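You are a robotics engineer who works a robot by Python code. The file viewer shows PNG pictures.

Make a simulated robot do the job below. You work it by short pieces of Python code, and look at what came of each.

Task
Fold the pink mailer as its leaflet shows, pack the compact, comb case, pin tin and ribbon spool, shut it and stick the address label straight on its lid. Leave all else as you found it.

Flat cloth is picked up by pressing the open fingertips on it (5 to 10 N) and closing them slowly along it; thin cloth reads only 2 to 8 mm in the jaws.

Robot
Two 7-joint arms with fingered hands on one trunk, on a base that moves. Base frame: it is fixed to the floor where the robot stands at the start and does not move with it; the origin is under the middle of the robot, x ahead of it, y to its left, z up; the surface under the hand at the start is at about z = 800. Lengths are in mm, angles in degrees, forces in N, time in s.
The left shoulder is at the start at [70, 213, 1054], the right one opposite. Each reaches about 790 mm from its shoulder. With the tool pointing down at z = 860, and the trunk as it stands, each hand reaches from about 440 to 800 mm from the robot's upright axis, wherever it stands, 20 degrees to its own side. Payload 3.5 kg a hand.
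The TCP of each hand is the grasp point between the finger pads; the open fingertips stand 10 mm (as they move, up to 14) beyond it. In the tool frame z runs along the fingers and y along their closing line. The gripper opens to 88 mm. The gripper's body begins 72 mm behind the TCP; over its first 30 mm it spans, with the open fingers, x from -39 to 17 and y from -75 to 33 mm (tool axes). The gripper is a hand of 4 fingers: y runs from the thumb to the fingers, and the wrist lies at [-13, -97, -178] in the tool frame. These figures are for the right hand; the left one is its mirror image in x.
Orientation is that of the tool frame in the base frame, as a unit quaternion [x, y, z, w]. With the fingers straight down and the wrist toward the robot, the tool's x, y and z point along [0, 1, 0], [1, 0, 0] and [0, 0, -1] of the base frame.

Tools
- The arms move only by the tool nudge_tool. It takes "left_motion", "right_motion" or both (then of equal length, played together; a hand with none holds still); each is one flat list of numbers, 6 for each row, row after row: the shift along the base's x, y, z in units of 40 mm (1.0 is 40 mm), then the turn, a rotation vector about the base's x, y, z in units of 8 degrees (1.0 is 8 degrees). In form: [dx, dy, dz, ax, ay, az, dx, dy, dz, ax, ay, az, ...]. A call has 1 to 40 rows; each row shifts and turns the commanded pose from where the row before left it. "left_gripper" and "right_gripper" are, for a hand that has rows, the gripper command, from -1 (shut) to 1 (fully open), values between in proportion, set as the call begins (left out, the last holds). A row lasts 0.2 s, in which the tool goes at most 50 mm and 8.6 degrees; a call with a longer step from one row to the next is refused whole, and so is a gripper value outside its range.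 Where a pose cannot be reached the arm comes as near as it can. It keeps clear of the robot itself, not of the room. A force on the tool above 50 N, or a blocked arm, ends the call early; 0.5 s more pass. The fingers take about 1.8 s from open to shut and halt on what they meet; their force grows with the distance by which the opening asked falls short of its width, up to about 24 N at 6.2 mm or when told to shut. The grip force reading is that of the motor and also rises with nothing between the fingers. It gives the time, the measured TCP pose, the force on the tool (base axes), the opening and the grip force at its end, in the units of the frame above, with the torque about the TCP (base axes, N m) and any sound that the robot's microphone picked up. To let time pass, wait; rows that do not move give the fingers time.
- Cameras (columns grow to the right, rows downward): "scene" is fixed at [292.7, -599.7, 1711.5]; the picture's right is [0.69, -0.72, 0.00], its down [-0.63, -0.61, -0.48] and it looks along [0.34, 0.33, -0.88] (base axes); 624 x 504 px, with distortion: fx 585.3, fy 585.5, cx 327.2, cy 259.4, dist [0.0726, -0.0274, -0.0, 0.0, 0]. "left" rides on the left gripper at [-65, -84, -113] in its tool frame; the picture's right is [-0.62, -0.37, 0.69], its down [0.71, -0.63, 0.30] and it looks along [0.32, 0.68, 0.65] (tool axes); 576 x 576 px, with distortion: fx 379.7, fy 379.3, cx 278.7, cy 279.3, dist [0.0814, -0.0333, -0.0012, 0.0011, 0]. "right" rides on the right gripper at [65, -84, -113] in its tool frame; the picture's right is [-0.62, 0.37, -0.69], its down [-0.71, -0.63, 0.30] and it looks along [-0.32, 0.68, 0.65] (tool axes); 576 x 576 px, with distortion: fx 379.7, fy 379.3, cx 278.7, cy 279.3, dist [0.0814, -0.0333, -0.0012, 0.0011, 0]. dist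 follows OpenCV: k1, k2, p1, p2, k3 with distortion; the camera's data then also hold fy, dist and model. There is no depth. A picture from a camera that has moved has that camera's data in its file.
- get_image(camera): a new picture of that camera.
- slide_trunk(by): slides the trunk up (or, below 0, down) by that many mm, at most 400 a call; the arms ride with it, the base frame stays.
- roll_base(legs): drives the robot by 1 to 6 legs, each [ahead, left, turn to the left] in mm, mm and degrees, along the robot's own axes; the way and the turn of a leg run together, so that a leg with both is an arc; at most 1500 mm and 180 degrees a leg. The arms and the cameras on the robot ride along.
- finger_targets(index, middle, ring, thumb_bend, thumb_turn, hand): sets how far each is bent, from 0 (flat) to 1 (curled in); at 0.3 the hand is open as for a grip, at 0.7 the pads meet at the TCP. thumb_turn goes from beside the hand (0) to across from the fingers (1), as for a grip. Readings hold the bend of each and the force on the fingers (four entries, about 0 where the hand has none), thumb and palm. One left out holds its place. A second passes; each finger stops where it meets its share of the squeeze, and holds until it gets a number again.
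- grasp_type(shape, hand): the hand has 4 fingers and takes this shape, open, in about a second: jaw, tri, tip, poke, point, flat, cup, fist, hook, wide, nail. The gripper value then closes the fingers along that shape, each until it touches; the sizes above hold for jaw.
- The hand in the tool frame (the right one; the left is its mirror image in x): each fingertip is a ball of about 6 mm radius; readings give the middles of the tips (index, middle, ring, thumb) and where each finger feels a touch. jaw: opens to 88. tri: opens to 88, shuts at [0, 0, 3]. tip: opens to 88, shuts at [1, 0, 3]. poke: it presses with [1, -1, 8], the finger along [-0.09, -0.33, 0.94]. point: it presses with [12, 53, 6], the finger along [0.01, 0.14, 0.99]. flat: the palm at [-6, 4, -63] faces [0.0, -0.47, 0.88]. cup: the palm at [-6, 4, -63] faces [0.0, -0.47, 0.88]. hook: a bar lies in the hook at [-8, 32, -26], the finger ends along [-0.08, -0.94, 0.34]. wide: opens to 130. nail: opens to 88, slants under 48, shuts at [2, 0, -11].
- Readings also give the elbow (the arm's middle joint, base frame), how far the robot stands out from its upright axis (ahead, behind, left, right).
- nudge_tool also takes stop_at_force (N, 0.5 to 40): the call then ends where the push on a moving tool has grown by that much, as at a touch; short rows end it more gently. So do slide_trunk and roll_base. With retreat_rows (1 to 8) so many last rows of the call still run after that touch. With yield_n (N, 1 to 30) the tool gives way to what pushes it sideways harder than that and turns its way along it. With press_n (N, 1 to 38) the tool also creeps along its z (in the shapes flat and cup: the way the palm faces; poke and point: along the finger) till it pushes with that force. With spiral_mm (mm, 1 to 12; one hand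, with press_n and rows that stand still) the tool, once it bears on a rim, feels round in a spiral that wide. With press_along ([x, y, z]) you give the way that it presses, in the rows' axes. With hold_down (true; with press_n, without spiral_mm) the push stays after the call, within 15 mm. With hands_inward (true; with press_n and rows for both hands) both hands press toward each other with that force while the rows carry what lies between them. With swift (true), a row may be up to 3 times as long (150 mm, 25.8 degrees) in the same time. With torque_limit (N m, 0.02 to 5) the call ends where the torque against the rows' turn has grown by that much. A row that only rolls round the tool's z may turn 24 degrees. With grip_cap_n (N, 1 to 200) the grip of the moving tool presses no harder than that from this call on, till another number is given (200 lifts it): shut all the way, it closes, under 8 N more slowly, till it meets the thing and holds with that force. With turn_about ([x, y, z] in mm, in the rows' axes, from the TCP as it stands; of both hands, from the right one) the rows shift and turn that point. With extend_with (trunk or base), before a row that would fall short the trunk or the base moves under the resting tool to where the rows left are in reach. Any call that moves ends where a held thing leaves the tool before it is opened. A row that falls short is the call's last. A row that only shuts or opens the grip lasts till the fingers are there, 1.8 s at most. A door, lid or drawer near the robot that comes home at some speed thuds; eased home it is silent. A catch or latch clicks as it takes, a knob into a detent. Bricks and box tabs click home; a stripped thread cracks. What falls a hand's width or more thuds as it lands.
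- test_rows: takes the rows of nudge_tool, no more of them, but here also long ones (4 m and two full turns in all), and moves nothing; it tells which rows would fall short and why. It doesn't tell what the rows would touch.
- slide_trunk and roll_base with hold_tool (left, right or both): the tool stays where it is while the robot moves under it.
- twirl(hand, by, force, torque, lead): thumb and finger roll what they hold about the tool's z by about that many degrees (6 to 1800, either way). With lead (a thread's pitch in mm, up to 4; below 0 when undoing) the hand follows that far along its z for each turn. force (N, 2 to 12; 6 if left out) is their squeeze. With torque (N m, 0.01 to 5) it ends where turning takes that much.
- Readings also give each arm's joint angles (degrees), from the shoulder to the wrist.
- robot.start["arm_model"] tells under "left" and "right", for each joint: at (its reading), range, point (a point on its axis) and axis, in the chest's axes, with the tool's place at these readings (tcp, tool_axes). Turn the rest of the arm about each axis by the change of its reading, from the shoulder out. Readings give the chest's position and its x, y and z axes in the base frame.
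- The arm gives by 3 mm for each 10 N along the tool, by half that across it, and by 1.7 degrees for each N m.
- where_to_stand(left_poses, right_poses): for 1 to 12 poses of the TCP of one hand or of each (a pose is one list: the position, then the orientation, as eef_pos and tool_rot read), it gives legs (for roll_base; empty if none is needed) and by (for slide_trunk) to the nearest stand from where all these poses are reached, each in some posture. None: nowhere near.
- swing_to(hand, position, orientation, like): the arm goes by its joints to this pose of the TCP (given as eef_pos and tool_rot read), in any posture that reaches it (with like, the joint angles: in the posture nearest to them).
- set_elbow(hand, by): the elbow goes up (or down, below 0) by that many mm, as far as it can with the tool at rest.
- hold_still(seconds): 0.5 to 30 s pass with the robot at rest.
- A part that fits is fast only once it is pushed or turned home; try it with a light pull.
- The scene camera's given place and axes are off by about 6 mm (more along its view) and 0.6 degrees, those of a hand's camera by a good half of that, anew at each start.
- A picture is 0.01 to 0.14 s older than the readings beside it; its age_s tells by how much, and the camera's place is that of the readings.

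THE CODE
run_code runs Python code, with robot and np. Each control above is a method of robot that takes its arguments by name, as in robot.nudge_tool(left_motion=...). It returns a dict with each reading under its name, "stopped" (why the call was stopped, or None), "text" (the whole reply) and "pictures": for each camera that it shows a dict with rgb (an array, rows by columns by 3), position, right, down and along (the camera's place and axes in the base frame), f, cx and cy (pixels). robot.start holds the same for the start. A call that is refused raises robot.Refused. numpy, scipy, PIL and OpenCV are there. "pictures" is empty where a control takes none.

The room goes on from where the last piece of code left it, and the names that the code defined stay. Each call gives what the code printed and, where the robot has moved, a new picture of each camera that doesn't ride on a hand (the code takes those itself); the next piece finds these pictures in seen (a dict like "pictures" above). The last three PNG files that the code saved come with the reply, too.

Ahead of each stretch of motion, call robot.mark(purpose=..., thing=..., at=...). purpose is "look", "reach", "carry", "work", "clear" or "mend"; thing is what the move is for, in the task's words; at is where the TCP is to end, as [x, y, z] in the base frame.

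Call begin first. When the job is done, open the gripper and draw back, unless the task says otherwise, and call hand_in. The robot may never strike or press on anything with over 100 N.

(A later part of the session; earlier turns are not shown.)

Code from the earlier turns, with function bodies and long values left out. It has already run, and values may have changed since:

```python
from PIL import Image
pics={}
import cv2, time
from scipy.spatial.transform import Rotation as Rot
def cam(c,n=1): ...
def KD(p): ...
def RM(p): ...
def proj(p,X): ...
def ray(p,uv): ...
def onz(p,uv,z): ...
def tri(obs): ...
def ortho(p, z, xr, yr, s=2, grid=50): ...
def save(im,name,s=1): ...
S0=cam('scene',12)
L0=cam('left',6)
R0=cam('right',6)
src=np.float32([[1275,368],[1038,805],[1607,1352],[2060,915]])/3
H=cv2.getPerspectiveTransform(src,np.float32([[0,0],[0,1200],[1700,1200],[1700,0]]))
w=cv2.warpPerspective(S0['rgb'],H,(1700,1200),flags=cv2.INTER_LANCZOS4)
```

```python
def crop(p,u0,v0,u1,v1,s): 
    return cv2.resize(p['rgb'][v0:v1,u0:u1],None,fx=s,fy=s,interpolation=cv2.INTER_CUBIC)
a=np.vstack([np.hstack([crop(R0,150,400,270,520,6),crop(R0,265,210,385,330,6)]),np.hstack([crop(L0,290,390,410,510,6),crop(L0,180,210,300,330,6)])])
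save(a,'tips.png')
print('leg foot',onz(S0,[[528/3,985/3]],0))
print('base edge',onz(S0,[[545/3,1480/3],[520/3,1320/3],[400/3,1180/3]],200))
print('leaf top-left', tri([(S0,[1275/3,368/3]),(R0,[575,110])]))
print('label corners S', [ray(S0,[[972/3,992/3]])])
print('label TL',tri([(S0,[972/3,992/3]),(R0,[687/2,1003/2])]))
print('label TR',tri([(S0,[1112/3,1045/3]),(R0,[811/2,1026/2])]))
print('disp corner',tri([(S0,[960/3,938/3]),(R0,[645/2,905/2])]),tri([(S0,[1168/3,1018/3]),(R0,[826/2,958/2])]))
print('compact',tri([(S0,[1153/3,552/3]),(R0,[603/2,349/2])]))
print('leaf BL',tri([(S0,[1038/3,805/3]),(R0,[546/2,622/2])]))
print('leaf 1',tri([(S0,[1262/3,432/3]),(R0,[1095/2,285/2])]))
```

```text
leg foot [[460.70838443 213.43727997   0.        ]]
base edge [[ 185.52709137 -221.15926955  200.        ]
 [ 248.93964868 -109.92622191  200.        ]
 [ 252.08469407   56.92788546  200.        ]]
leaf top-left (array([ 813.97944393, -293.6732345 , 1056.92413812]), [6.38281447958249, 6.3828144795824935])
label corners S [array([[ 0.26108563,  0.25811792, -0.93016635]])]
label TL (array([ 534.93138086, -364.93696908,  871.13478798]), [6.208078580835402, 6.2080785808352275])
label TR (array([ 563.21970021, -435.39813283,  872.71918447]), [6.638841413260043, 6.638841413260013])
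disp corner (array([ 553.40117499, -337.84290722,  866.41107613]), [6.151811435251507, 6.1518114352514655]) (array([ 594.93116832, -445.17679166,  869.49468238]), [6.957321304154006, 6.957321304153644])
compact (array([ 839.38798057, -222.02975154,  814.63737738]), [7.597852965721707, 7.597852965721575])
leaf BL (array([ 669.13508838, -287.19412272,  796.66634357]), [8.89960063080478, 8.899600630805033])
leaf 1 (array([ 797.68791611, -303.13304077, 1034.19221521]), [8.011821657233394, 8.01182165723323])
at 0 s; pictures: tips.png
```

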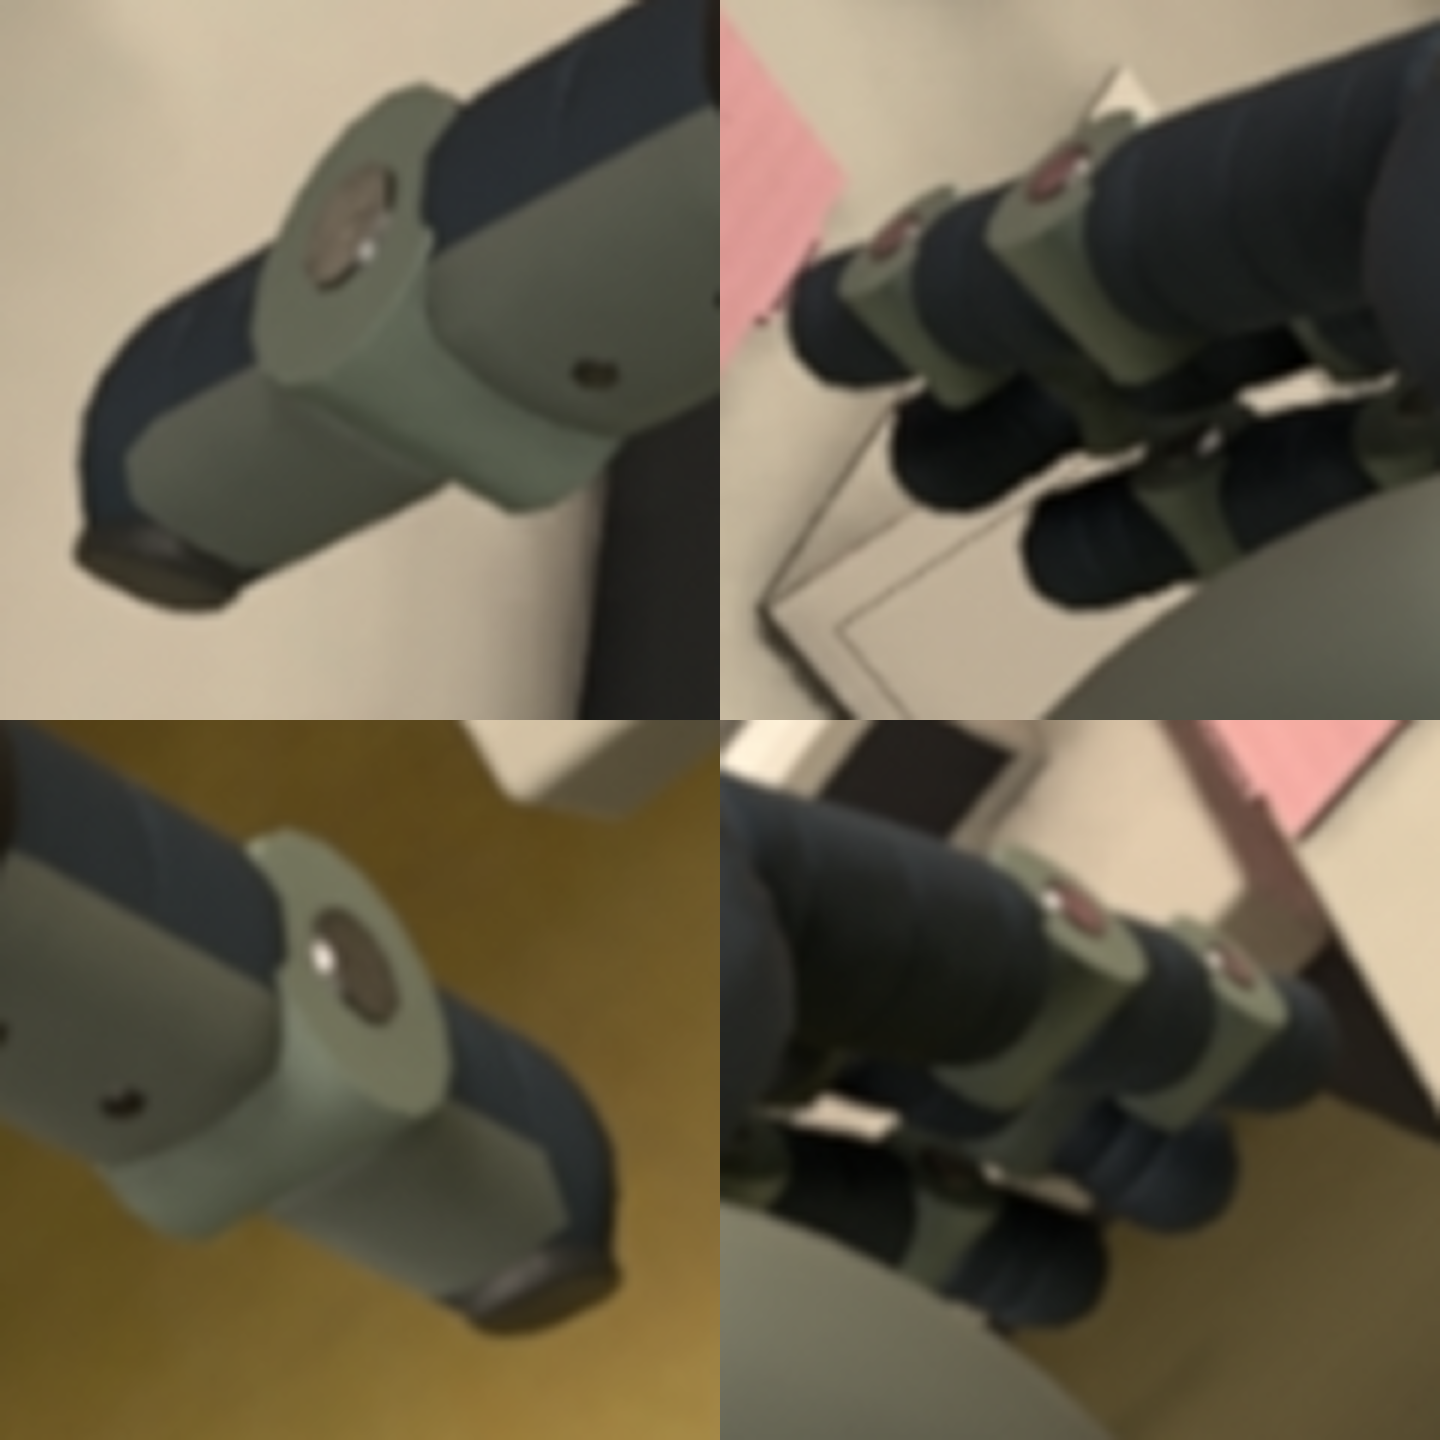

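```python
from scipy.optimize import least_squares
st=robot.start
def Rq(q): return Rot.from_quat(q).as_matrix()
def tipsW(r,h): return np.array(r[h+'_eef_pos'])+np.array(r[h+'_fingertips'])@Rq(r[h+'_tool_rot']).T
def draw(p,pts,s=1,rad=None,col=(0,255,0),im=None,off=(0,0)):
    if im is None: im=cv2.resize(p['rgb'],None,fx=s,fy=s,interpolation=cv2.INTER_CUBIC)
    for X,uv in zip(np.atleast_2d(pts),proj(p,pts)):
        if np.isnan(uv).any(): continue
        rr=3 if rad is None else int(rad*p['f']/((X-p['position'])@p['along'])*s)
        cv2.circle(im,(int((uv[0]+.5-off[0])*s),int((uv[1]+.5-off[1])*s)),rr,col,1)
    return im
ims=[]
for p,h,u,v in [(R0,'right',150,400),(R0,'right',265,210),(L0,'left',290,390),(L0,'left',180,210)]:
    ims.append(draw(p,tipsW(st,h),6,6,im=crop(p,u,v,u+120,v+120,6),off=(u,v)))
save(np.vstack([np.hstack(ims[:2]),np.hstack(ims[2:])]),'tips.png')
ims=[]
for h,u,v in [('right',190,190),('left',0,70)]:
    ims.append(draw(S0,tipsW(st,h),8,6,im=crop(S0,u,v,u+100,v+100,8),off=(u,v)))
save(np.hstack(ims),'tipsS.png')
```

```text
at 0 s; pictures: tips.png, tipsS.png
```

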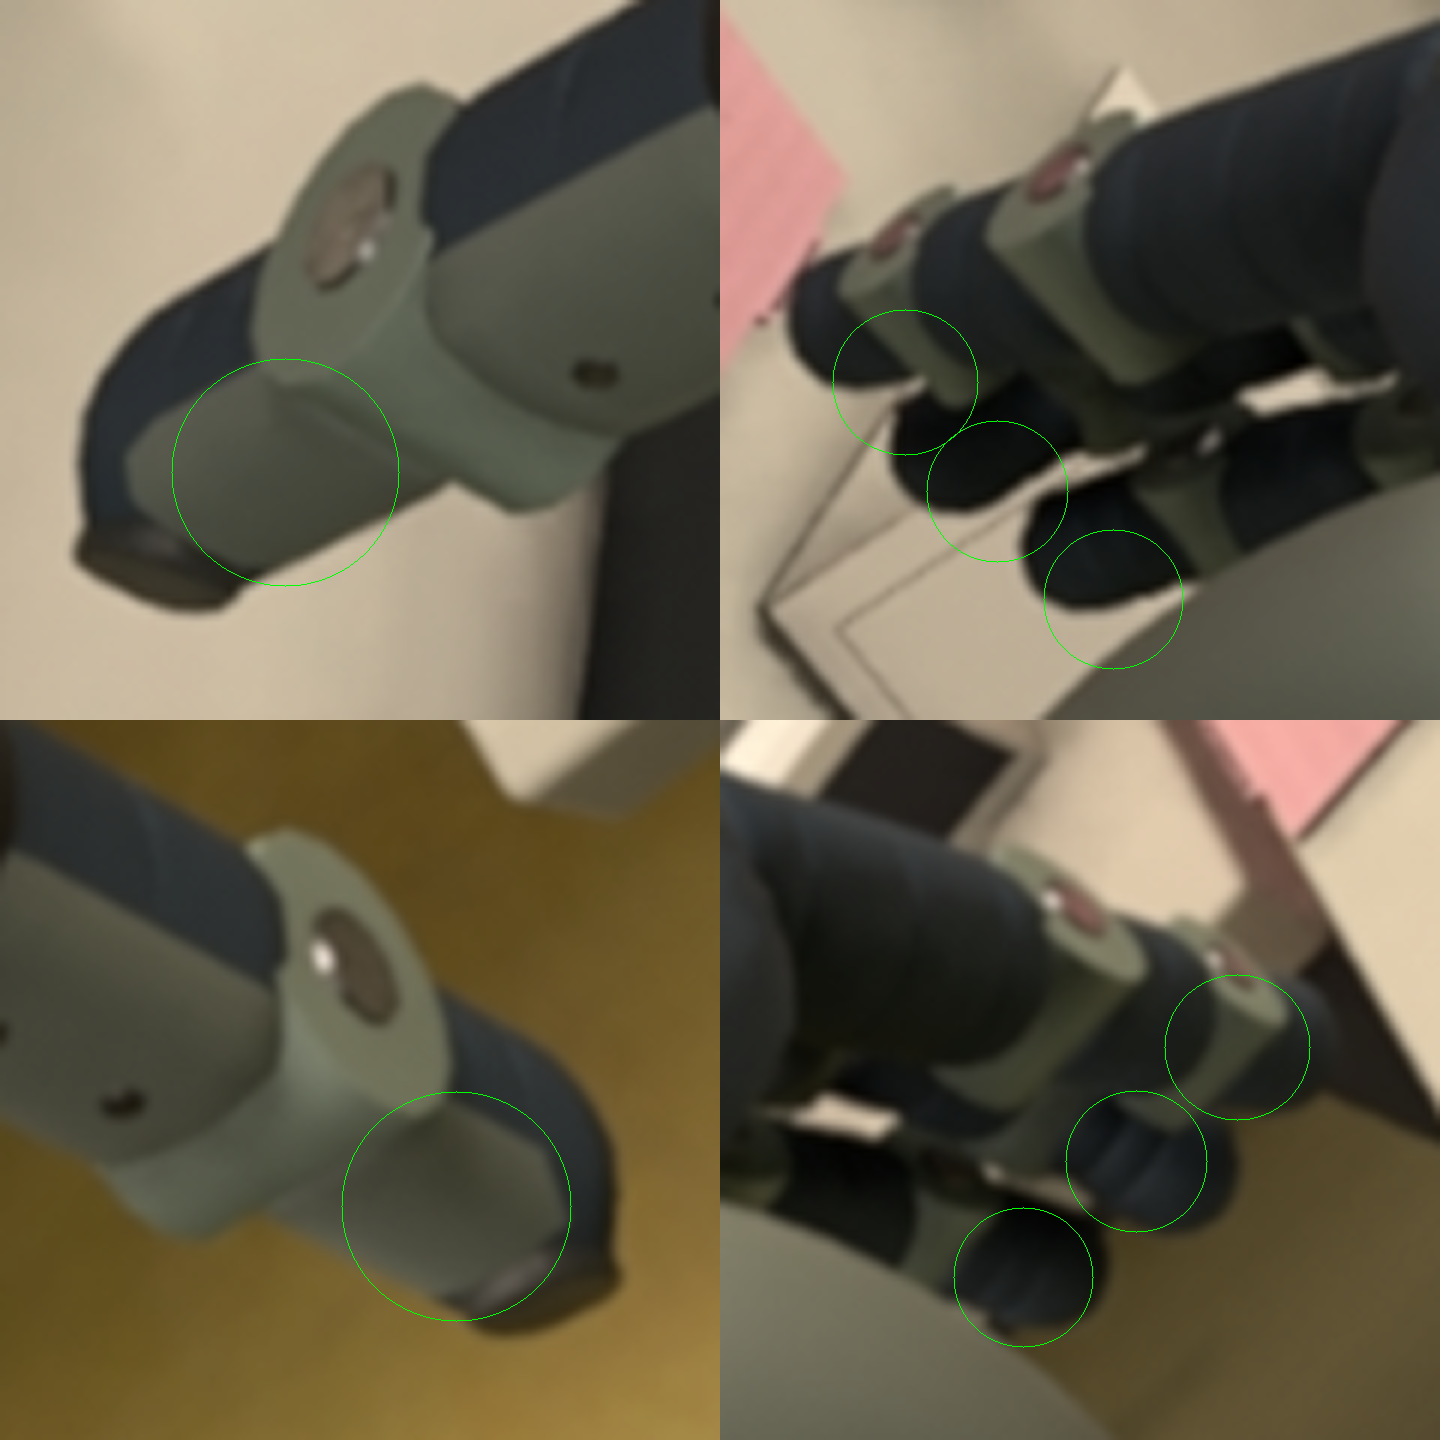

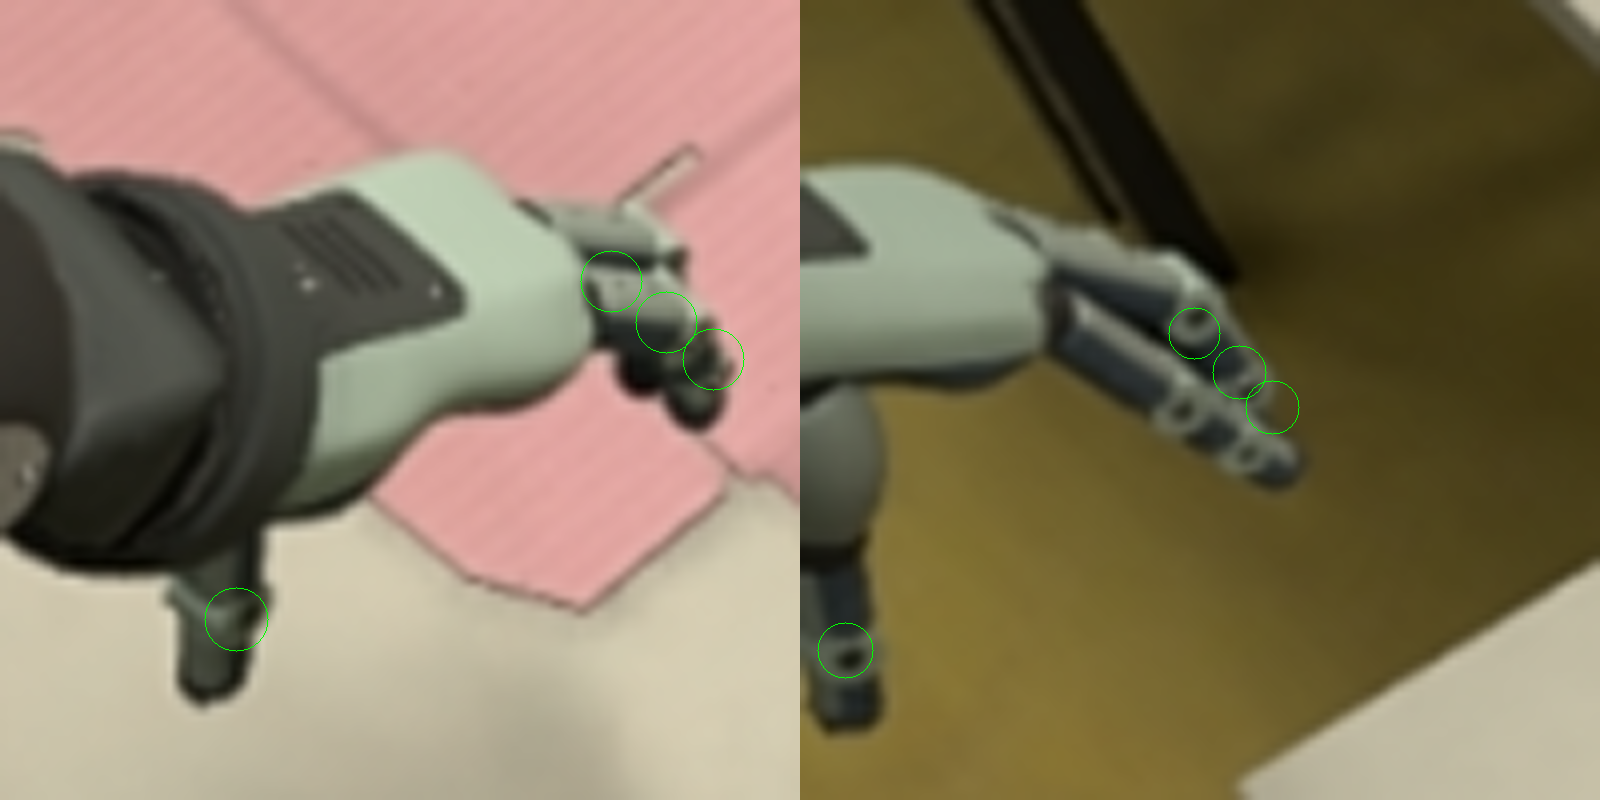

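```python
def o2px(p,c,r): return proj(p,[[1080-r/2.4,300-c/2.4,802]])[0]
# name: (S left,S right,L,R)
F={'slotF':((487,844),(1003,856),(459,819),(972,827)),
'slotN':((481,1030),(998,1041),(455,1005),(969,1015)),
'innF':((133,1090),(1346,1117),(106,1067),(1319,1090)),
'innB':((143,768),(1350,798),(112,740),(1326,762)),
'fe1':((305,1225),(1167,1247),(278,1204),(1141,1221)),
'fe2':((365,1257),(1108,1276),(335,1235),(1081,1251)),
'be1':((323,642),(1182,664),(291,612),(1151,627)),
'be2':((383,614),(1123,633),(352,583),(1090,594)),
'dust':((380,328),(1147,345),(343,293),(1111,302)),
'floorF':((468,1110),None,(441,1089),(979,1098)),
'floorB':((481,761),(1018,773),(452,738),(987,744)),
'lidB':((511,603),(1000,615),(479,573),(968,579)),
'lidF':((520,267),(1005,277),(487,232),(971,236)),
}
names=list(F)
def corr(p,c):
    q=dict(p); M=RM(p); M2=Rot.from_rotvec(c[3:]).as_matrix()@M
    q['position']=np.array(p['position'])+M.T@c[:3]; q['right'],q['down'],q['along']=M2; return q
tipobs=[(1,'right',3,(200/6+150,462/6+400)),(1,'right',0,(138/6+265,320/6+210)),(1,'right',1,(242/6+265,443/6+210)),(1,'right',2,(370/6+265,542/6+210)),
(2,'left',3,(495/6+290,468/6+390)),(2,'left',0,(542/6+180,325/6+210)),(2,'left',1,(447/6+180,443/6+210)),(2,'left',2,(320/6+180,540/6+210)),
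(0,'right',3,(212/8+190,672/8+190)),(0,'right',2,(695/8+190,400/8+190)),(0,'right',1,(645/8+190,367/8+190)),(0,'left',3,(48/8,703/8+70)),(0,'left',0,(477/8,463/8+70))]
cams=[S0,R0,L0]
def res(x):
    cs=[corr(cams[i],x[6*i:6*i+6]) for i in range(3)]
    ox,oy,th,z=x[18:22]; out=[]
    c,s=np.cos(th),np.sin(th)
    for i,n in enumerate(names):
        u,v=x[22+2*i:24+2*i]
        for ob,ci,sg in zip(F[n],(0,0,2,1),(1,-1,1,-1)):
            if ob is None: continue
            X=[ox+c*u-s*v*sg,oy+s*u+c*v*sg,z]
            out+=list((proj(cs[ci],X)[0]-o2px(cams[ci],*ob))/0.6)
    for ci,h,k,uv in tipobs:
        out+=list((proj(cs[ci],tipsW(st,h)[k])[0]-(np.array(uv)-.5))/(1.0 if ci==0 else 3.0))
    out+=list(x[0:3]/5)+list(x[3:6]/0.008)+list(x[6:9]/2.5)+list(x[9:12]/0.005)+list(x[12:15]/2.5)+list(x[15:18]/0.005)
    out+=[(z-803)/3, (x[22+2*names.index('floorF')]+x[22+2*names.index('floorB')])*10]
    return np.array(out)
x0=np.r_[np.zeros(18),697,3,0,803,np.ravel([[1080-F[n][2][1]/2.4-697,300-F[n][2][0]/2.4] for n in names])]
sol=least_squares(res,x0,x_scale='jac'); x=sol.x
np.set_printoptions(precision=2,suppress=True,linewidth=150)
print(np.sqrt(np.mean(sol.fun**2)))
for i in range(3): print(x[6*i:6*i+3],np.degrees(x[6*i+3:6*i+6]))
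print(x[18:20],np.degrees(x[20]),x[21])
for i,n in enumerate(names): print(n,x[22+2*i:24+2*i])
CC={'scene':x[0:6].copy(),'right':x[6:12].copy(),'left':x[12:18].copy()}
def look(c,n=1): return corr(cam(c,n),CC[c])
Sc,Rc,Lc=[corr(cams[i],x[6*i:6*i+6]) for i in range(3)]
print('label TL',tri([(Sc,[972/3,992/3]),(Rc,[687/2,1003/2])]))
print('label TR',tri([(Sc,[1112/3,1045/3]),(Rc,[811/2,1026/2])]))
print('disp corner',tri([(Sc,[960/3,938/3]),(Rc,[645/2,905/2])]),tri([(Sc,[1168/3,1018/3]),(Rc,[826/2,958/2])]))
print('compact',tri([(Sc,[1153/3,552/3]),(Rc,[603/2,349/2])]))
print('leaf BL',tri([(Sc,[1038/3,805/3]),(Rc,[546/2,622/2])]))
print('leaf 1',tri([(Sc,[1262/3,432/3]),(Rc,[1095/2,285/2])]))
print('table corner',onz(Sc,[[165/3,505/3],[1070/3,1510/3],[878/3,66/3]],800),onz(Lc,[[752/2,805/2]],800))
```

```text
0.543883474775723
[ 4.34 -2.29 -6.37] [-0.46 -0.02  0.15]
[3.37 3.02 2.77] [ 0.1   0.11 -0.16]
[-2.26  0.32 -0.92] [-0.01 -0.16 -0.06]
[700.09  -0.2 ] -1.3281474691343476 801.1379933778738
slotF [ 39.08 109.42]
slotN [-39.26 109.6 ]
innF [-67.92 256.17]
innB [ 68.1  255.91]
fe1 [-123.9   182.73]
fe2 [-136.74  158.13]
be1 [123.3  182.09]
be2 [136.08 156.62]
dust [257.87 162.92]
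floorF [-73.94 114.59]
floorB [ 73.94 114.08]
lidB [142.05 104.42]
lidF [284.8  103.45]
label TL (array([ 538.38, -364.45,  875.56]), [0.7866010832373621, 0.7866010832374123])
label TR (array([ 566.99, -435.2 ,  875.89]), [0.8960321962303225, 0.8960321962301868])
disp corner (array([ 556.68, -337.66,  871.17]), [0.4785045989280585, 0.4785045989281323]) (array([ 598.8 , -445.32,  872.43]), [0.896360368212342, 0.8963603682124182])
compact (array([ 847.71, -223.  ,  815.4 ]), [0.1732698152373664, 0.17326981523746474])
leaf BL (array([ 673.11, -288.05,  800.8 ]), [1.9661283038599455, 1.9661283038600015])
leaf 1 (array([ 805.32, -305.79, 1036.59]), [1.0152590303037337, 1.015259030303735])
table corner [[ 441.4   264.12  800.  ]
 [ 401.38 -561.98  800.  ]
 [1051.37  232.8   800.  ]] [[441.88 267.79 800.  ]]
at 0 s; pictures: none, as the robot has not moved
```

```python
from scipy.spatial.transform import Slerp
AM=st['arm_model']
def rv(a,deg): 
    a=np.array(a,float); return Rot.from_rotvec(a/np.linalg.norm(a)*np.radians(deg)).as_matrix()
def rod(a,t):
    K=np.array([[0,-a[2],a[1]],[a[2],0,-a[0]],[-a[1],a[0],0]]); return np.eye(3)+np.sin(t)*K+(1-np.cos(t))*K@K
AMn={h:dict(at=np.array(AM[h]['at']),rng=np.array(AM[h]['range']),pt=np.array(AM[h]['point']),ax=np.array([np.array(a)/np.linalg.norm(a) for a in AM[h]['axis']]),tcp=np.array(AM[h]['tcp']),R=np.array(AM[h]['tool_axes']).T) for h in AM}
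def fk(h,q,chest):
    m=AMn[h]; R=np.array(chest[1]); t=np.array(chest[0],float); pts=[]; axs=[]
    for i in range(7):
        pts.append(R@m['pt'][i]+t); axs.append(R@m['ax'][i])
        Ri=rod(m['ax'][i],np.radians(q[i]-m['at'][i]))
        t=t+R@(m['pt'][i]-Ri@m['pt'][i]); R=R@Ri
    return R@m['tcp']+t,R@m['R'],np.array(pts),np.array(axs)
def chestof(r): return (np.array(r['chest position']),np.array(r['chest axes']).T)
def ik(h,p,R,chest,q0,it=60):
    m=AMn[h]; q=np.array(q0,float); lo,hi=m['rng'][:,0]+1,m['rng'][:,1]-1
    for k in range(it):
        pp,RR,pts,axs=fk(h,q,chest)
        e=np.r_[np.array(p)-pp,200*Rot.from_matrix(R@RR.T).as_rotvec()]
        if np.linalg.norm(e)<0.3: break
        J=np.vstack([np.cross(axs,pp-pts).T,200*axs.T])
        act=np.ones(7)
        for _ in range(3):
            Ja=J*act; dq=np.degrees(Ja.T@np.linalg.solve(Ja@Ja.T+100*np.eye(6),e))
            bad=((q<=lo+1e-6)&(dq<0))|((q>=hi-1e-6)&(dq>0))
            if not bad.any(): break
            act[bad]=0
        dq*=min(1,12/max(1e-9,np.abs(dq).max())); q=np.clip(q+dq,lo,hi)
    return q,np.linalg.norm(e[:3]),np.degrees(np.linalg.norm(e[3:])/200),pts
R_DOWN=np.array([[0,1,0],[1,0,0],[0,0,-1.]]).T
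def ori(yaw=0,pitch=0,roll=0):
    # yaw: heading of the hand (left +); pitch>0: fingers point forward; roll about the heading axis
    return rv([0,0,1],yaw)@rv([1,0,0],roll)@rv([0,1,0],-pitch)@R_DOWN
ch=chestof(st)
for h in ['left','right']:
    p,R,pts,axs=fk(h,st[h+'_joint angles'],ch); print(p,st[h+'_eef_pos']); print(pts)
    print('joint pts in tool',(pts[3:]-p)@R, axs[4:]@R)
for dz in [0,100,200]:
  for bx in [0,120]:
    c2=(ch[0]+[bx,0,dz],ch[1]); print('--',bx,dz)
    for nm,p,R in [('down',[700,-50,810],ori()),('yaw45',[700,-50,810],ori(45)),('yaw90',[700,-50,810],ori(90)),('yaw90 side',[700,-250,810],ori(90)),('yaw-45',[700,-50,810],ori(-45)),('yaw-90',[700,-50,810],ori(-90)),('p45',[560,-50,810],ori(0,45)),('p80',[560,-50,830],ori(0,80)),('spool',[960,-230,820],ori(0,20))]:
        q,ep,er,pts=ik('right',p,R,c2,st['right_joint angles']); print(nm,q.round(0),round(ep,1),round(er,1),pts[3].round(0))
```

```text
[424.69 229.13 921.47] [428.6, 230.2, 920.0]
[[  69.    144.3  1054.33]
 [  69.    211.8  1054.33]
 [  85.85  218.48 1140.98]
 [ 153.3   236.88 1337.47]
 [ 290.63  242.96 1161.32]
 [ 327.53  241.89 1099.1 ]
 [ 360.72  241.85 1055.22]]
joint pts in tool [[   7.35 -270.8  -416.4 ]
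 [  13.6  -133.73 -240.05]
 [  12.59  -96.91 -177.78]
 [  12.59  -63.78 -133.85]] [[ 0.12  0.85 -0.5 ]
 [-0.99  0.1  -0.08]
 [ 0.   -0.6  -0.8 ]]
[ 518.38 -209.    952.12] [521.4, -207.8, 950.4]
[[  69.   -146.5  1054.33]
 [  69.   -214.   1054.33]
 [  99.46 -227.95 1136.26]
 [ 197.62 -257.17 1317.95]
 [ 371.49 -220.77 1182.31]
 [ 421.25 -221.59 1129.88]
 [ 454.43 -221.61 1085.99]]
joint pts in tool [[ -48.41 -320.28 -366.23]
 [ -11.83 -146.61 -230.37]
 [ -12.62  -96.91 -177.88]
 [ -12.61  -63.78 -133.95]] [[ 0.09 -0.72  0.69]
 [-1.   -0.07  0.05]
 [ 0.    0.6   0.8 ]]
-- 0 0
down [108. -14.  12.  48.  17. -22.   3.] 0.1 0.0 [ 349. -135. 1114.]
yaw45 [ 98.  -3.  16.  31. -12. -39. -34.] 0.0 0.0 [ 364. -190. 1068.]
yaw90 [ 87.  -4.  38.   7.  -0. -73. -89.] 42.8 5.2 [ 364. -194. 1039.]
yaw90 side [  90.   17.   37.   15.   -0.  -79. -104.] 50.2 5.9 [ 357. -262. 1005.]
yaw-45 [ 94. -22.  18.  20.  60. -32.  14.] 47.6 3.5 [ 342.  -98. 1068.]
yaw-90 [ 84. -19. -37.   3.   0. -90. 113.] 93.2 5.6 [ 349. -119. 1028.]
p45 [107. -22.  26. 103.  83.  60.  65.] 2.7 1.3 [ 333.  -91. 1110.]
p80 [ 95.  -6.  23.  96.   7. 114. -17.] 12.3 4.1 [ 360. -159. 1061.]
spool [91.  2.  2. 20.  0. -6. -3.] 142.6 6.9 [ 360. -223.  998.]
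-- 120 0
down [128. -13.  20.  93.  19.   1.  14.] 0.1 0.0 [ 430. -139. 1210.]
yaw45 [124.   2.  15.  88. -10.  -8. -37.] 0.0 0.0 [ 450. -215. 1195.]
yaw90 [110.   5.  17.  60. -29. -46. -67.] 0.1 0.0 [ 475. -232. 1129.]
yaw90 side [107.  26.  12.  52. -35. -63. -79.] 0.0 0.0 [ 453. -338. 1107.]
yaw-45 [118. -22.  29.  70.  57. -20.  42.] 0.1 0.0 [ 438.  -90. 1157.]
yaw-90 [106. -22.  37.  45.  83. -31.  55.] 22.3 9.8 [ 452.  -87. 1104.]
p45 [120. -22.  36. 129.  83.  53.  73.] 30.1 15.8 [ 432.  -88. 1169.]
p80 [120. -22.  28. 122.  83.  68.  70.] 81.0 40.1 [ 435.  -91. 1166.]
spool [ 91.   3.   5.  21.   0. -10.  -6.] 31.6 2.5 [ 480. -226.  999.]
-- 0 100
down [ 89. -16.   8.  32.  17. -19.   2.] 0.1 0.0 [ 352. -131. 1122.]
yaw45 [ 76.  -7.  28.   4.   0. -43. -52.] 8.2 0.8 [ 354. -177. 1083.]
yaw90 [ 77.  -5.  39.   3.  -0. -66. -95.] 56.0 6.5 [ 357. -189. 1088.]
yaw90 side [  81.   17.   39.   17.    0.  -70. -109.] 64.3 6.8 [ 347. -262. 1064.]
yaw-45 [ 87. -22.   1.  29.  39. -35.  40.] 54.1 6.4 [ 334. -102. 1085.]
yaw-90 [ 80. -22. -39.  15.  -0. -76. 118.] 98.0 6.0 [ 338. -137. 1058.]
p45 [ 84. -14.  31.  83.  83.  77.  51.] 0.2 0.1 [ 348. -129. 1100.]
p80 [ 74. -12.  13.  70.   0. 114. -17.] 4.7 0.8 [ 337. -146. 1048.]
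spool [84.  2.  0. 22.  0.  4. -1.] 163.6 8.3 [ 351. -223. 1064.]
-- 120 100
down [112. -14.  17.  85.  20.  10.  13.] 0.0 0.0 [ 463. -132. 1234.]
yaw45 [108.  -0.  13.  79. -13.  -1. -40.] 0.0 0.0 [ 478. -205. 1220.]
yaw90 [ 94.   3.  15.  48. -30. -43. -70.] 0.2 0.0 [ 485. -222. 1148.]
yaw90 side [ 88.  24.  18.  37. -37. -62. -81.] 0.1 0.0 [ 461. -327. 1120.]
yaw-45 [ 99. -22.  29.  58.  60. -10.  39.] 0.1 0.0 [ 458.  -91. 1172.]
yaw-90 [ 88. -22.  42.  32.  83. -16.  52.] 26.0 10.4 [ 455.  -85. 1126.]
p45 [ 96. -22.  25. 109.  83.  65.  69.] 35.9 16.8 [ 459.  -92. 1155.]
p80 [ 86. -10.  17. 101.   2. 114. -18.] 54.5 19.6 [ 472. -139. 1108.]
spool [ 73.   3.   8.   3.  -0. -11.  -8.] 56.6 2.4 [ 473. -227. 1069.]
-- 0 200
down [ 65. -15. -27.   5.   0. -26.  30.] 22.3 1.3 [ 329. -135. 1137.]
yaw45 [ 67.  -7.  33.   6.   0. -33. -59.] 38.2 3.2 [ 341. -181. 1141.]
yaw90 [  68.   -5.   41.    3.   -0.  -58. -101.] 80.9 9.1 [ 344. -189. 1145.]
yaw90 side [  74.   18.   42.   21.    0.  -56. -115.] 81.6 10.7 [ 335. -264. 1132.]
yaw-45 [ 68. -22. -51.  15.  -0. -45.  89.] 69.7 3.0 [ 320. -146. 1112.]
yaw-90 [ 68. -18. -43.   8.   0. -71. 122.] 130.1 7.4 [ 330. -121. 1150.]
p45 [ 70. -16.  19.  64.  51.  76.  28.] 0.1 0.0 [ 323. -123. 1132.]
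p80 [ 37. -15.   3.  11.  -0.  91. -15.] 0.5 0.1 [ 219. -138. 1010.]
spool [68.  2.  5.  3.  0. -5. -5.] 202.6 4.0 [ 345. -223. 1148.]
-- 120 200
down [ 93. -15.  13.  69.  20.  13.  10.] 0.1 0.0 [ 473. -130. 1241.]
yaw45 [ 90.  -3.  10.  63. -15.   0. -41.] 0.0 0.0 [ 484. -196. 1226.]
yaw90 [ 67.  -2.  33.  12.  -9. -58. -92.] 0.2 0.0 [ 451. -186. 1118.]
yaw90 side [  64.   14.   43.    3.   -0.  -75. -117.] 8.2 0.8 [ 448. -286. 1129.]
yaw-45 [ 68. -22.  62.  13.  64.  24.  -2.] 0.2 0.0 [ 429.  -80. 1142.]
yaw-90 [ 79. -22.  19.  35.  72. -33.  66.] 99.0 4.9 [ 440.  -92. 1154.]
p45 [ 54.   2.  53.  81.  76. 114.  25.] 0.0 0.0 [ 420. -204. 1068.]
p80 [ 25. -22.  22.   5.  74. 114.  51.] 1.4 0.2 [280. -93. 999.]
spool [ 66.   3.  11.   6.  -0.  -1. -10.] 95.8 2.5 [ 461. -228. 1138.]
at 0 s; pictures: none, as the robot has not moved
```

```python
def ikpath(h,p,R,chest,q0,n=6):
    p0,R0_,_,_=fk(h,q0,chest); sl=Slerp([0,1],Rot.from_matrix([R0_,R])); q=q0
    for t in np.linspace(0,1,n+1)[1:]:
        q,ep,er,pts=ik(h,p0+(np.array(p)-p0)*t,sl(t).as_matrix(),chest,q,it=40)
    return q,ep,er,pts
P=[('left','front p25',[580,70,825],ori(-15,25)),('left','front p10',[580,70,815],ori(-15,10)),('left','side',[650,225,825],ori(0,25)),('left','lid p0',[955,135,805],ori(0,0)),('left','lid p15',[955,135,805],ori(0,15)),('left','lidup',[690,135,990],ori(0,0)),('left','lidup p30',[690,135,990],ori(0,30)),('left','wall',[700,114,840],ori(-90,0)),('right','hold',[685,-40,810],ori(40,0)),('right','spool',[965,-225,820],ori(20,10))]
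for bx in [60,120,180,240]:
  for dz in [0,80,160]:
    c2=(ch[0]+[bx,0,dz],ch[1]); s=f'{bx:4d}{dz:4d} '
    for h,nm,p,R in P:
        q,ep,er,pts=ikpath(h,p,R,c2,st[h+'_joint angles']); s+=f'{nm}:{ep:.0f}/{er:.0f} '
    print(s)
```

```text
60   0 front p25:0/0 front p10:0/0 side:0/0 lid p0:120/9 lid p15:95/6 lidup:0/0 lidup p30:0/0 wall:0/0 hold:0/0 spool:117/8 
  60  80 front p25:0/0 front p10:0/0 side:0/0 lid p0:135/9 lid p15:114/5 lidup:0/0 lidup p30:0/0 wall:2/0 hold:0/0 spool:131/9 
  60 160 front p25:0/0 front p10:0/0 side:0/0 lid p0:153/11 lid p15:139/6 lidup:0/0 lidup p30:0/0 wall:18/2 hold:0/0 spool:154/9 
 120   0 front p25:0/0 front p10:0/0 side:0/0 lid p0:69/6 lid p15:42/3 lidup:0/0 lidup p30:0/0 wall:0/0 hold:0/0 spool:64/5 
 120  80 front p25:0/0 front p10:0/0 side:0/0 lid p0:81/7 lid p15:60/3 lidup:0/0 lidup p30:0/0 wall:0/0 hold:0/0 spool:80/6 
 120 160 front p25:0/0 front p10:0/0 side:0/0 lid p0:106/6 lid p15:88/3 lidup:0/0 lidup p30:0/0 wall:0/0 hold:0/0 spool:103/7 
 180   0 front p25:15/2 front p10:0/0 side:0/0 lid p0:20/2 lid p15:0/0 lidup:0/0 lidup p30:1/0 wall:0/0 hold:0/0 spool:16/1 
 180  80 front p25:9/5 front p10:0/0 side:0/0 lid p0:31/3 lid p15:7/0 lidup:0/0 lidup p30:0/0 wall:0/0 hold:0/0 spool:29/2 
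 180 160 front p25:0/0 front p10:0/0 side:0/0 lid p0:56/4 lid p15:35/1 lidup:0/0 lidup p30:0/0 wall:0/0 hold:0/0 spool:52/4 
 240   0 front p25:53/8 front p10:32/6 side:28/2 lid p0:0/0 lid p15:0/0 lidup:23/5 lidup p30:13/3 wall:0/0 hold:0/0 spool:0/0 
 240  80 front p25:21/12 front p10:2/1 side:0/0 lid p0:0/0 lid p15:0/0 lidup:0/0 lidup p30:16/2 wall:0/0 hold:0/0 spool:0/0 
 240 160 front p25:0/0 front p10:1/1 side:0/0 lid p0:8/1 lid p15:0/0 lidup:0/0 lidup p30:4/2 wall:0/0 hold:0/0 spool:2/0
at 0 s; pictures: none, as the robot has not moved
```

```python
LAST={}
def show(r,hs=('left','right'),tips=False):
    LAST.update({k:v for k,v in r.items() if k not in('pictures',)})
    print('t',r['clock'],'stopped:',r['stopped'])
    for h in hs:
        R=Rq(r[h+'_tool_rot']); e=Rot.from_matrix(R@R_DOWN.T).as_euler('ZXY',degrees=True)
        print(h,np.array(r[h+'_eef_pos']),'yaw/pitch/roll',np.array([e[0],-e[2],e[1]]).round(1),'F',r[h+'_ft_force'],'M',r[h+'_moment'],'w',r[h+'_gripper_width'],'ff',r[h+'_finger forces'],'q',np.round(r[h+'_joint angles']))
        if tips: print('   bend',r[h+'_bend'],'tips',r[h+'_fingertips'],'\n   W',tipsW(r,h).round(1).tolist())
    ks=set(st.keys())
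    for k,v in r.items():
        if k not in ks: print('  ',k,':',v)
robot.mark(purpose='reach',thing='pink mailer',at=[721,-208,950])
r=robot.roll_base(legs=[[200,0,0]]); show(r); print(r['text'])
r=robot.slide_trunk(by=100,hold_tool='both'); show(r)
L1=look('left',3); R1=look('right',3)
save(L1['rgb'],'l.png',2); save(R1['rgb'],'r.png',2)
```

```text
t 1.6 stopped: None
left [628.1 229.9 920.7] yaw/pitch/roll [-0.  -0.3  0. ] F [0.7, 0.9, -0.4] M [0.01, 0.01, -0.01] w 87.7 ff [0.0, 0.0, 0.1, 0.1, 0.0, 0.1] q [170.   4.  -6. 139.  -2.   6.  -7.]
right [ 721.1 -206.9  949.3] yaw/pitch/roll [ 0.  -0.2 -0.1] F [0.0, -0.5, -0.1] M [0.0, 0.01, -0.01] w 87.7 ff [0.1, 0.0, 0.0, 0.0, 0.0, 0.1] q [160.   9.   7. 117.  11.  -6.  -5.]
clock: 1.6
left_eef_pos: [628.1, 229.9, 920.7]
left_tool_rot: [0.707, 0.707, -0.002, -0.002]
left_ft_force: [0.7, 0.9, -0.4]
left_moment: [0.01, 0.01, -0.01]
left_gripper_width: 87.7
left_grip_force: 0.1
left_shape: jaw
left_bend: [0.3, 0.3, 0.3, 0.3, 0.97]
left_finger forces: [0.0, 0.0, 0.1, 0.1, 0.0, 0.1]
left_fingertips: [[-5.0, 49.5, 2.3], [8.8, 50.5, 2.7], [22.7, 49.7, 0.6], [-0.1, -50.0, 1.2]]
left_joint angles: [169.6, 4.2, -5.8, 138.6, -1.5, 6.4, -7.2]
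left_elbow: [347.8, 238.3, 1337.2]
right_eef_pos: [721.1, -206.9, 949.3]
right_tool_rot: [0.707, 0.707, -0.002, -0.001]
right_ft_force: [0.0, -0.5, -0.1]
right_moment: [0.0, 0.01, -0.01]
right_gripper_width: 87.7
right_grip_force: 0.1
right_shape: jaw
right_bend: [0.3, 0.3, 0.3, 0.3, 0.97]
right_finger forces: [0.1, 0.0, 0.0, 0.0, 0.0, 0.1]
right_fingertips: [[4.1, 48.4, 1.8], [-9.3, 49.9, 3.1], [-23.0, 49.6, 0.6], [0.1, -49.5, 1.4]]
right_joint angles: [160.1, 9.1, 6.9, 116.6, 10.8, -6.5, -5.1]
right_elbow: [393.9, -255.2, 1317.9]
trunk travel left (down, up): [-618.0, 222.0]
robot x, y, heading: [196.7, -3.8, 0.1]
stands out: [588.0, 265.0, 288.0, 311.0]
chest position: [204.0, 0.4, 1054.0]
chest axes: [[1.0, 0.0, -0.0071], [0.0, 1.0, 0.0], [0.0071, 0.0, 1.0]]
t 3.8 stopped: None
left [626.  230.2 919.3] yaw/pitch/roll [ 0.  -0.1 -0.1] F [-0.2, 0.0, -0.9] M [-0.03, -0.01, 0.03] w 87.7 ff [0.0, 0.1, 0.0, 0.0, 0.0, 0.1] q [147.   7.  -5. 138.  -2.  28.  -9.]
right [ 718.5 -207.8  950.9] yaw/pitch/roll [-0.  -0.2  0. ] F [-0.2, -0.3, -0.6] M [0.0, 0.0, 0.0] w 87.7 ff [0.0, 0.1, 0.1, 0.0, 0.0, 0.1] q [144.   9.   6. 118.   9.  10.  -5.]
at 4 s; pictures: scene, l.png, r.png
```

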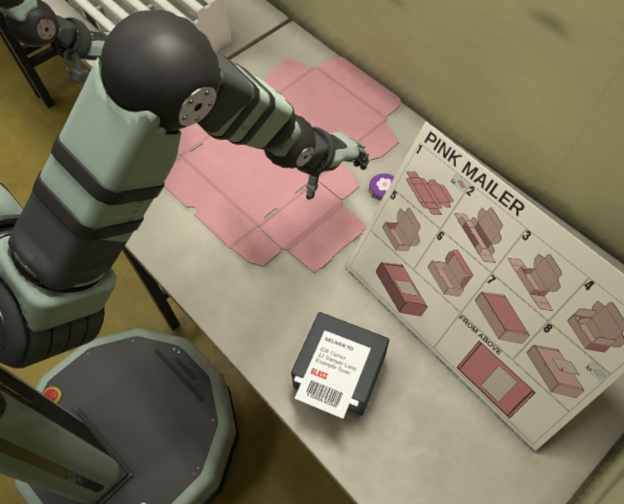

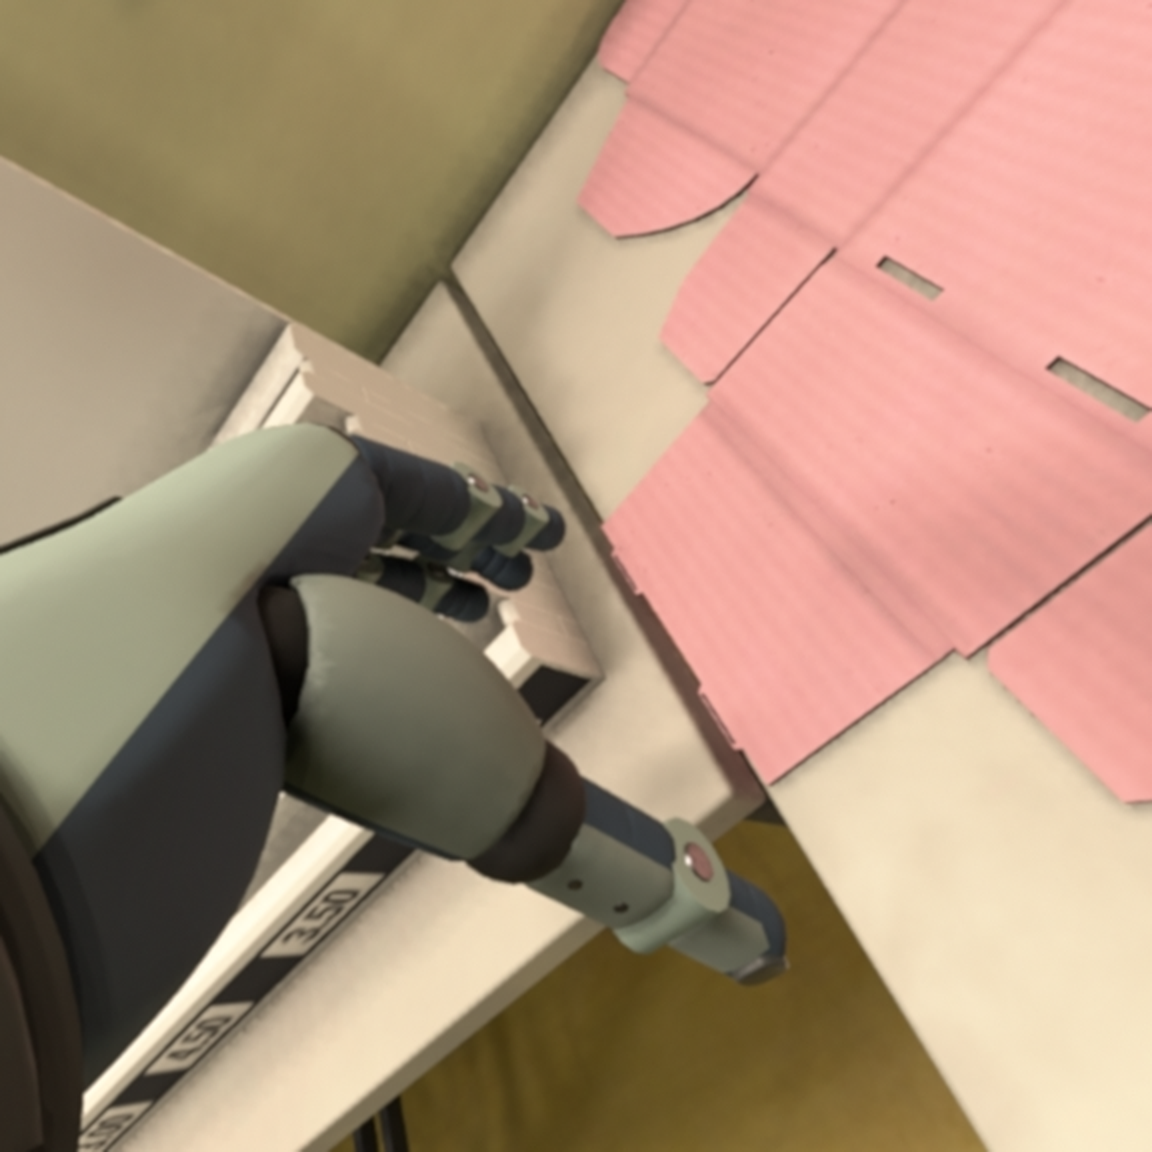

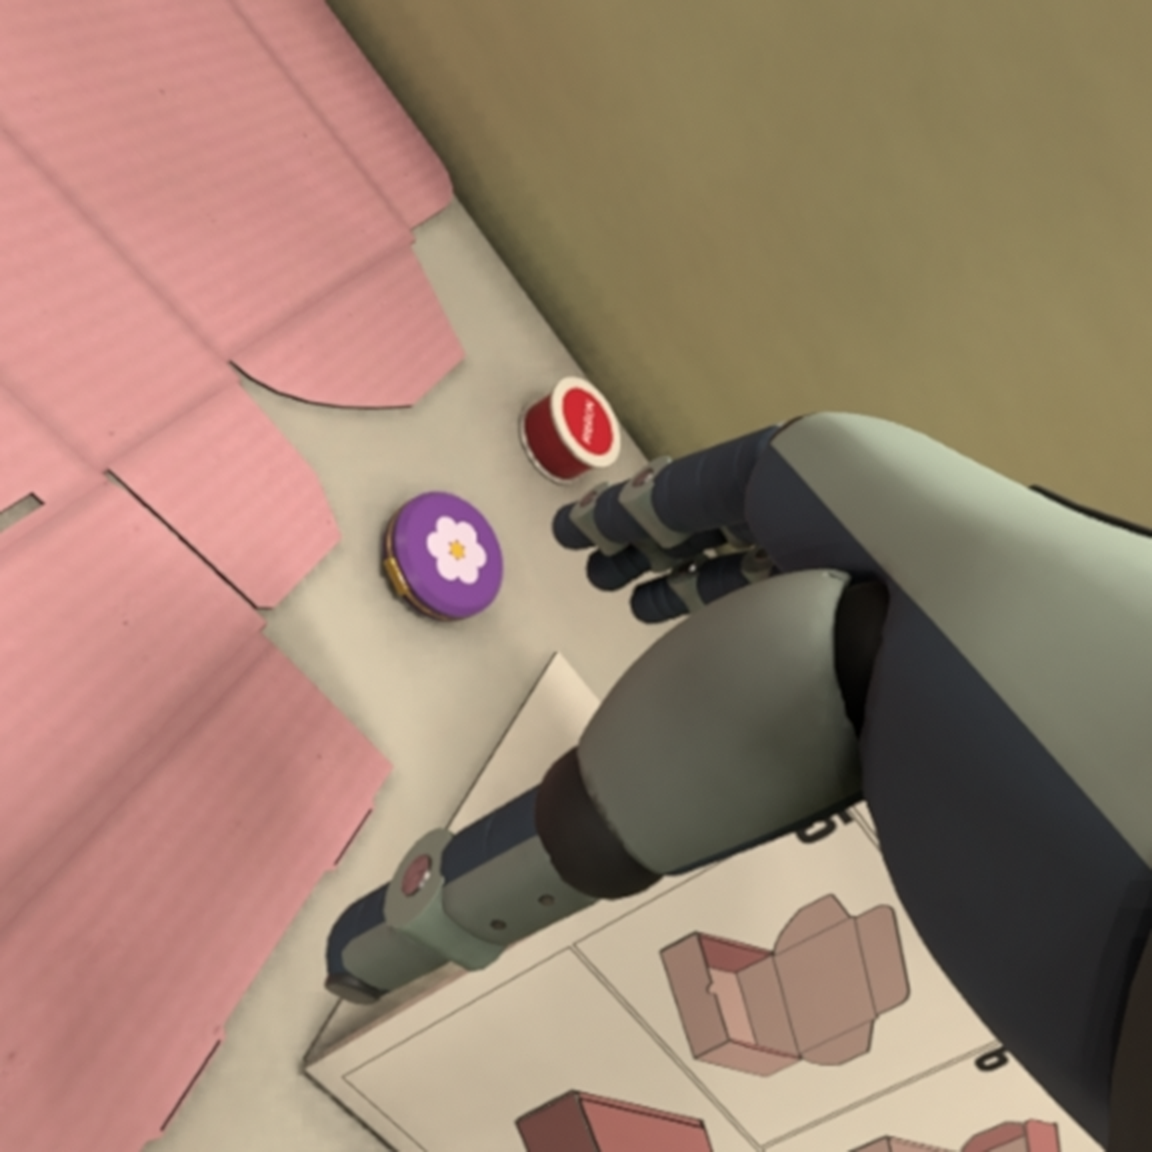

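```python
def pose(h): return np.array(LAST[h+'_eef_pos'],float),Rq(LAST[h+'_tool_rot'])
def seq(start,wps,v=35,w=7.5,ease=True):
    # list of poses, one for each row, through the waypoints (p,R[,v])
    out=[]; p0,R0_=start
    for wp in wps:
        p1=np.array(wp[0],float); R1_=R0_ if wp[1] is None else wp[1]; vv=wp[2] if len(wp)>2 else v
        dr=Rot.from_matrix(R1_@R0_.T).as_rotvec()
        n=max(1,int(np.ceil(max(np.linalg.norm(p1-p0)/vv,np.degrees(np.linalg.norm(dr))/w)-1e-6)))
        for i in range(1,n+1): out.append((p0+(p1-p0)*i/n,Rot.from_rotvec(dr*i/n).as_matrix()@R0_))
        p0,R0_=p1,R1_
    return out
def torows(start,ps):
    rows=[]; p0,R0_=start
    for p,R in ps:
        rows+=list((p-p0)/40)+list(np.degrees(Rot.from_matrix(R@R0_.T).as_rotvec())/8); p0,R0_=p,R
    return [float(round(a,5)) for a in rows]
def resample(start,ps,n):
    if len(ps)==n: return ps
    al=[start]+ps; P=np.array([a[0] for a in al]); sl=Slerp(np.arange(len(al)),Rot.from_matrix([a[1] for a in al]))
    ts=np.linspace(0,len(ps),n+1)[1:]
    return [(np.array([np.interp(t,np.arange(len(al)),P[:,k]) for k in range(3)]),sl(t).as_matrix()) for t in ts]
def mkargs(left=None,right=None,v=35,w=7.5,tail=0):
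    S={h:seq(pose(h),wp,v,w) for h,wp in (('left',left),('right',right)) if wp is not None}
    n=max(len(s) for s in S.values())
    return {h+'_motion':torows(pose(h),resample(pose(h),s,n))+[0.0]*6*tail for h,s in S.items()}
def go(left=None,right=None,v=35,w=7.5,tail=0,tips=False,test=False,**kw):
    a=mkargs(left,right,v,w,tail)
    if test:
        r=robot.test_rows(**a); print(r['text']); return r
    r=robot.nudge_tool(**a,**kw); show(r,tips=tips); return r
robot.mark(purpose='reach',thing='pink mailer',at=[685,-45,811])
r=robot.grasp_type(shape='poke',hand='right'); show(r,['right'],True)
r=robot.grasp_type(shape='nail',hand='left'); show(r,['left'],True)
L2=look('left',3); R2=look('right',3)
save(draw(L2,tipsW(r,'left'),2,6),'l.png'); save(draw(R2,tipsW(r,'right'),2,6),'r.png')
```

```text
t 5.4 stopped: None
right [ 717.7 -207.1  950.6] yaw/pitch/roll [-0.  -0.2  0. ] F [0.0, 0.5, 0.3] M [-0.04, 0.02, 0.02] w 0.1 ff [0.0, 0.0, 0.0, 0.1, 0.0, 0.0] q [145.   9.   6. 118.   9.  10.  -5.]
   bend [0.65, 0.89, 0.92, 1.0, 0.92] tips [[0.8, 5.8, 4.1], [-6.9, -3.3, -34.3], [-20.9, -6.4, -42.5], [9.2, 2.9, -31.4]] 
   W [[723.5, -206.3, 946.5], [714.5, -214.0, 984.9], [711.4, -228.0, 993.1], [720.7, -197.9, 982.0]]
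t 6.3 stopped: None
left [625.3 229.5 919.6] yaw/pitch/roll [ 0.  -0.1 -0.1] F [0.6, 0.3, 0.6] M [-0.01, -0.03, 0.01] w 85.7 ff [0.0, 0.0, 0.1, 0.1, 0.0, 0.0] q [147.   7.  -5. 138.  -2.  28.  -9.]
   bend [0.31, 0.9, 0.92, 0.33, 0.97] tips [[-0.6, 47.6, 2.3], [6.6, -2.6, -36.5], [21.3, -5.9, -40.7], [-0.1, -50.0, 1.2]] 
   W [[672.9, 228.9, 917.2], [622.8, 236.2, 956.1], [619.5, 250.9, 960.3], [575.3, 229.4, 918.5]]
at 6 s; pictures: scene, l.png, r.png
```

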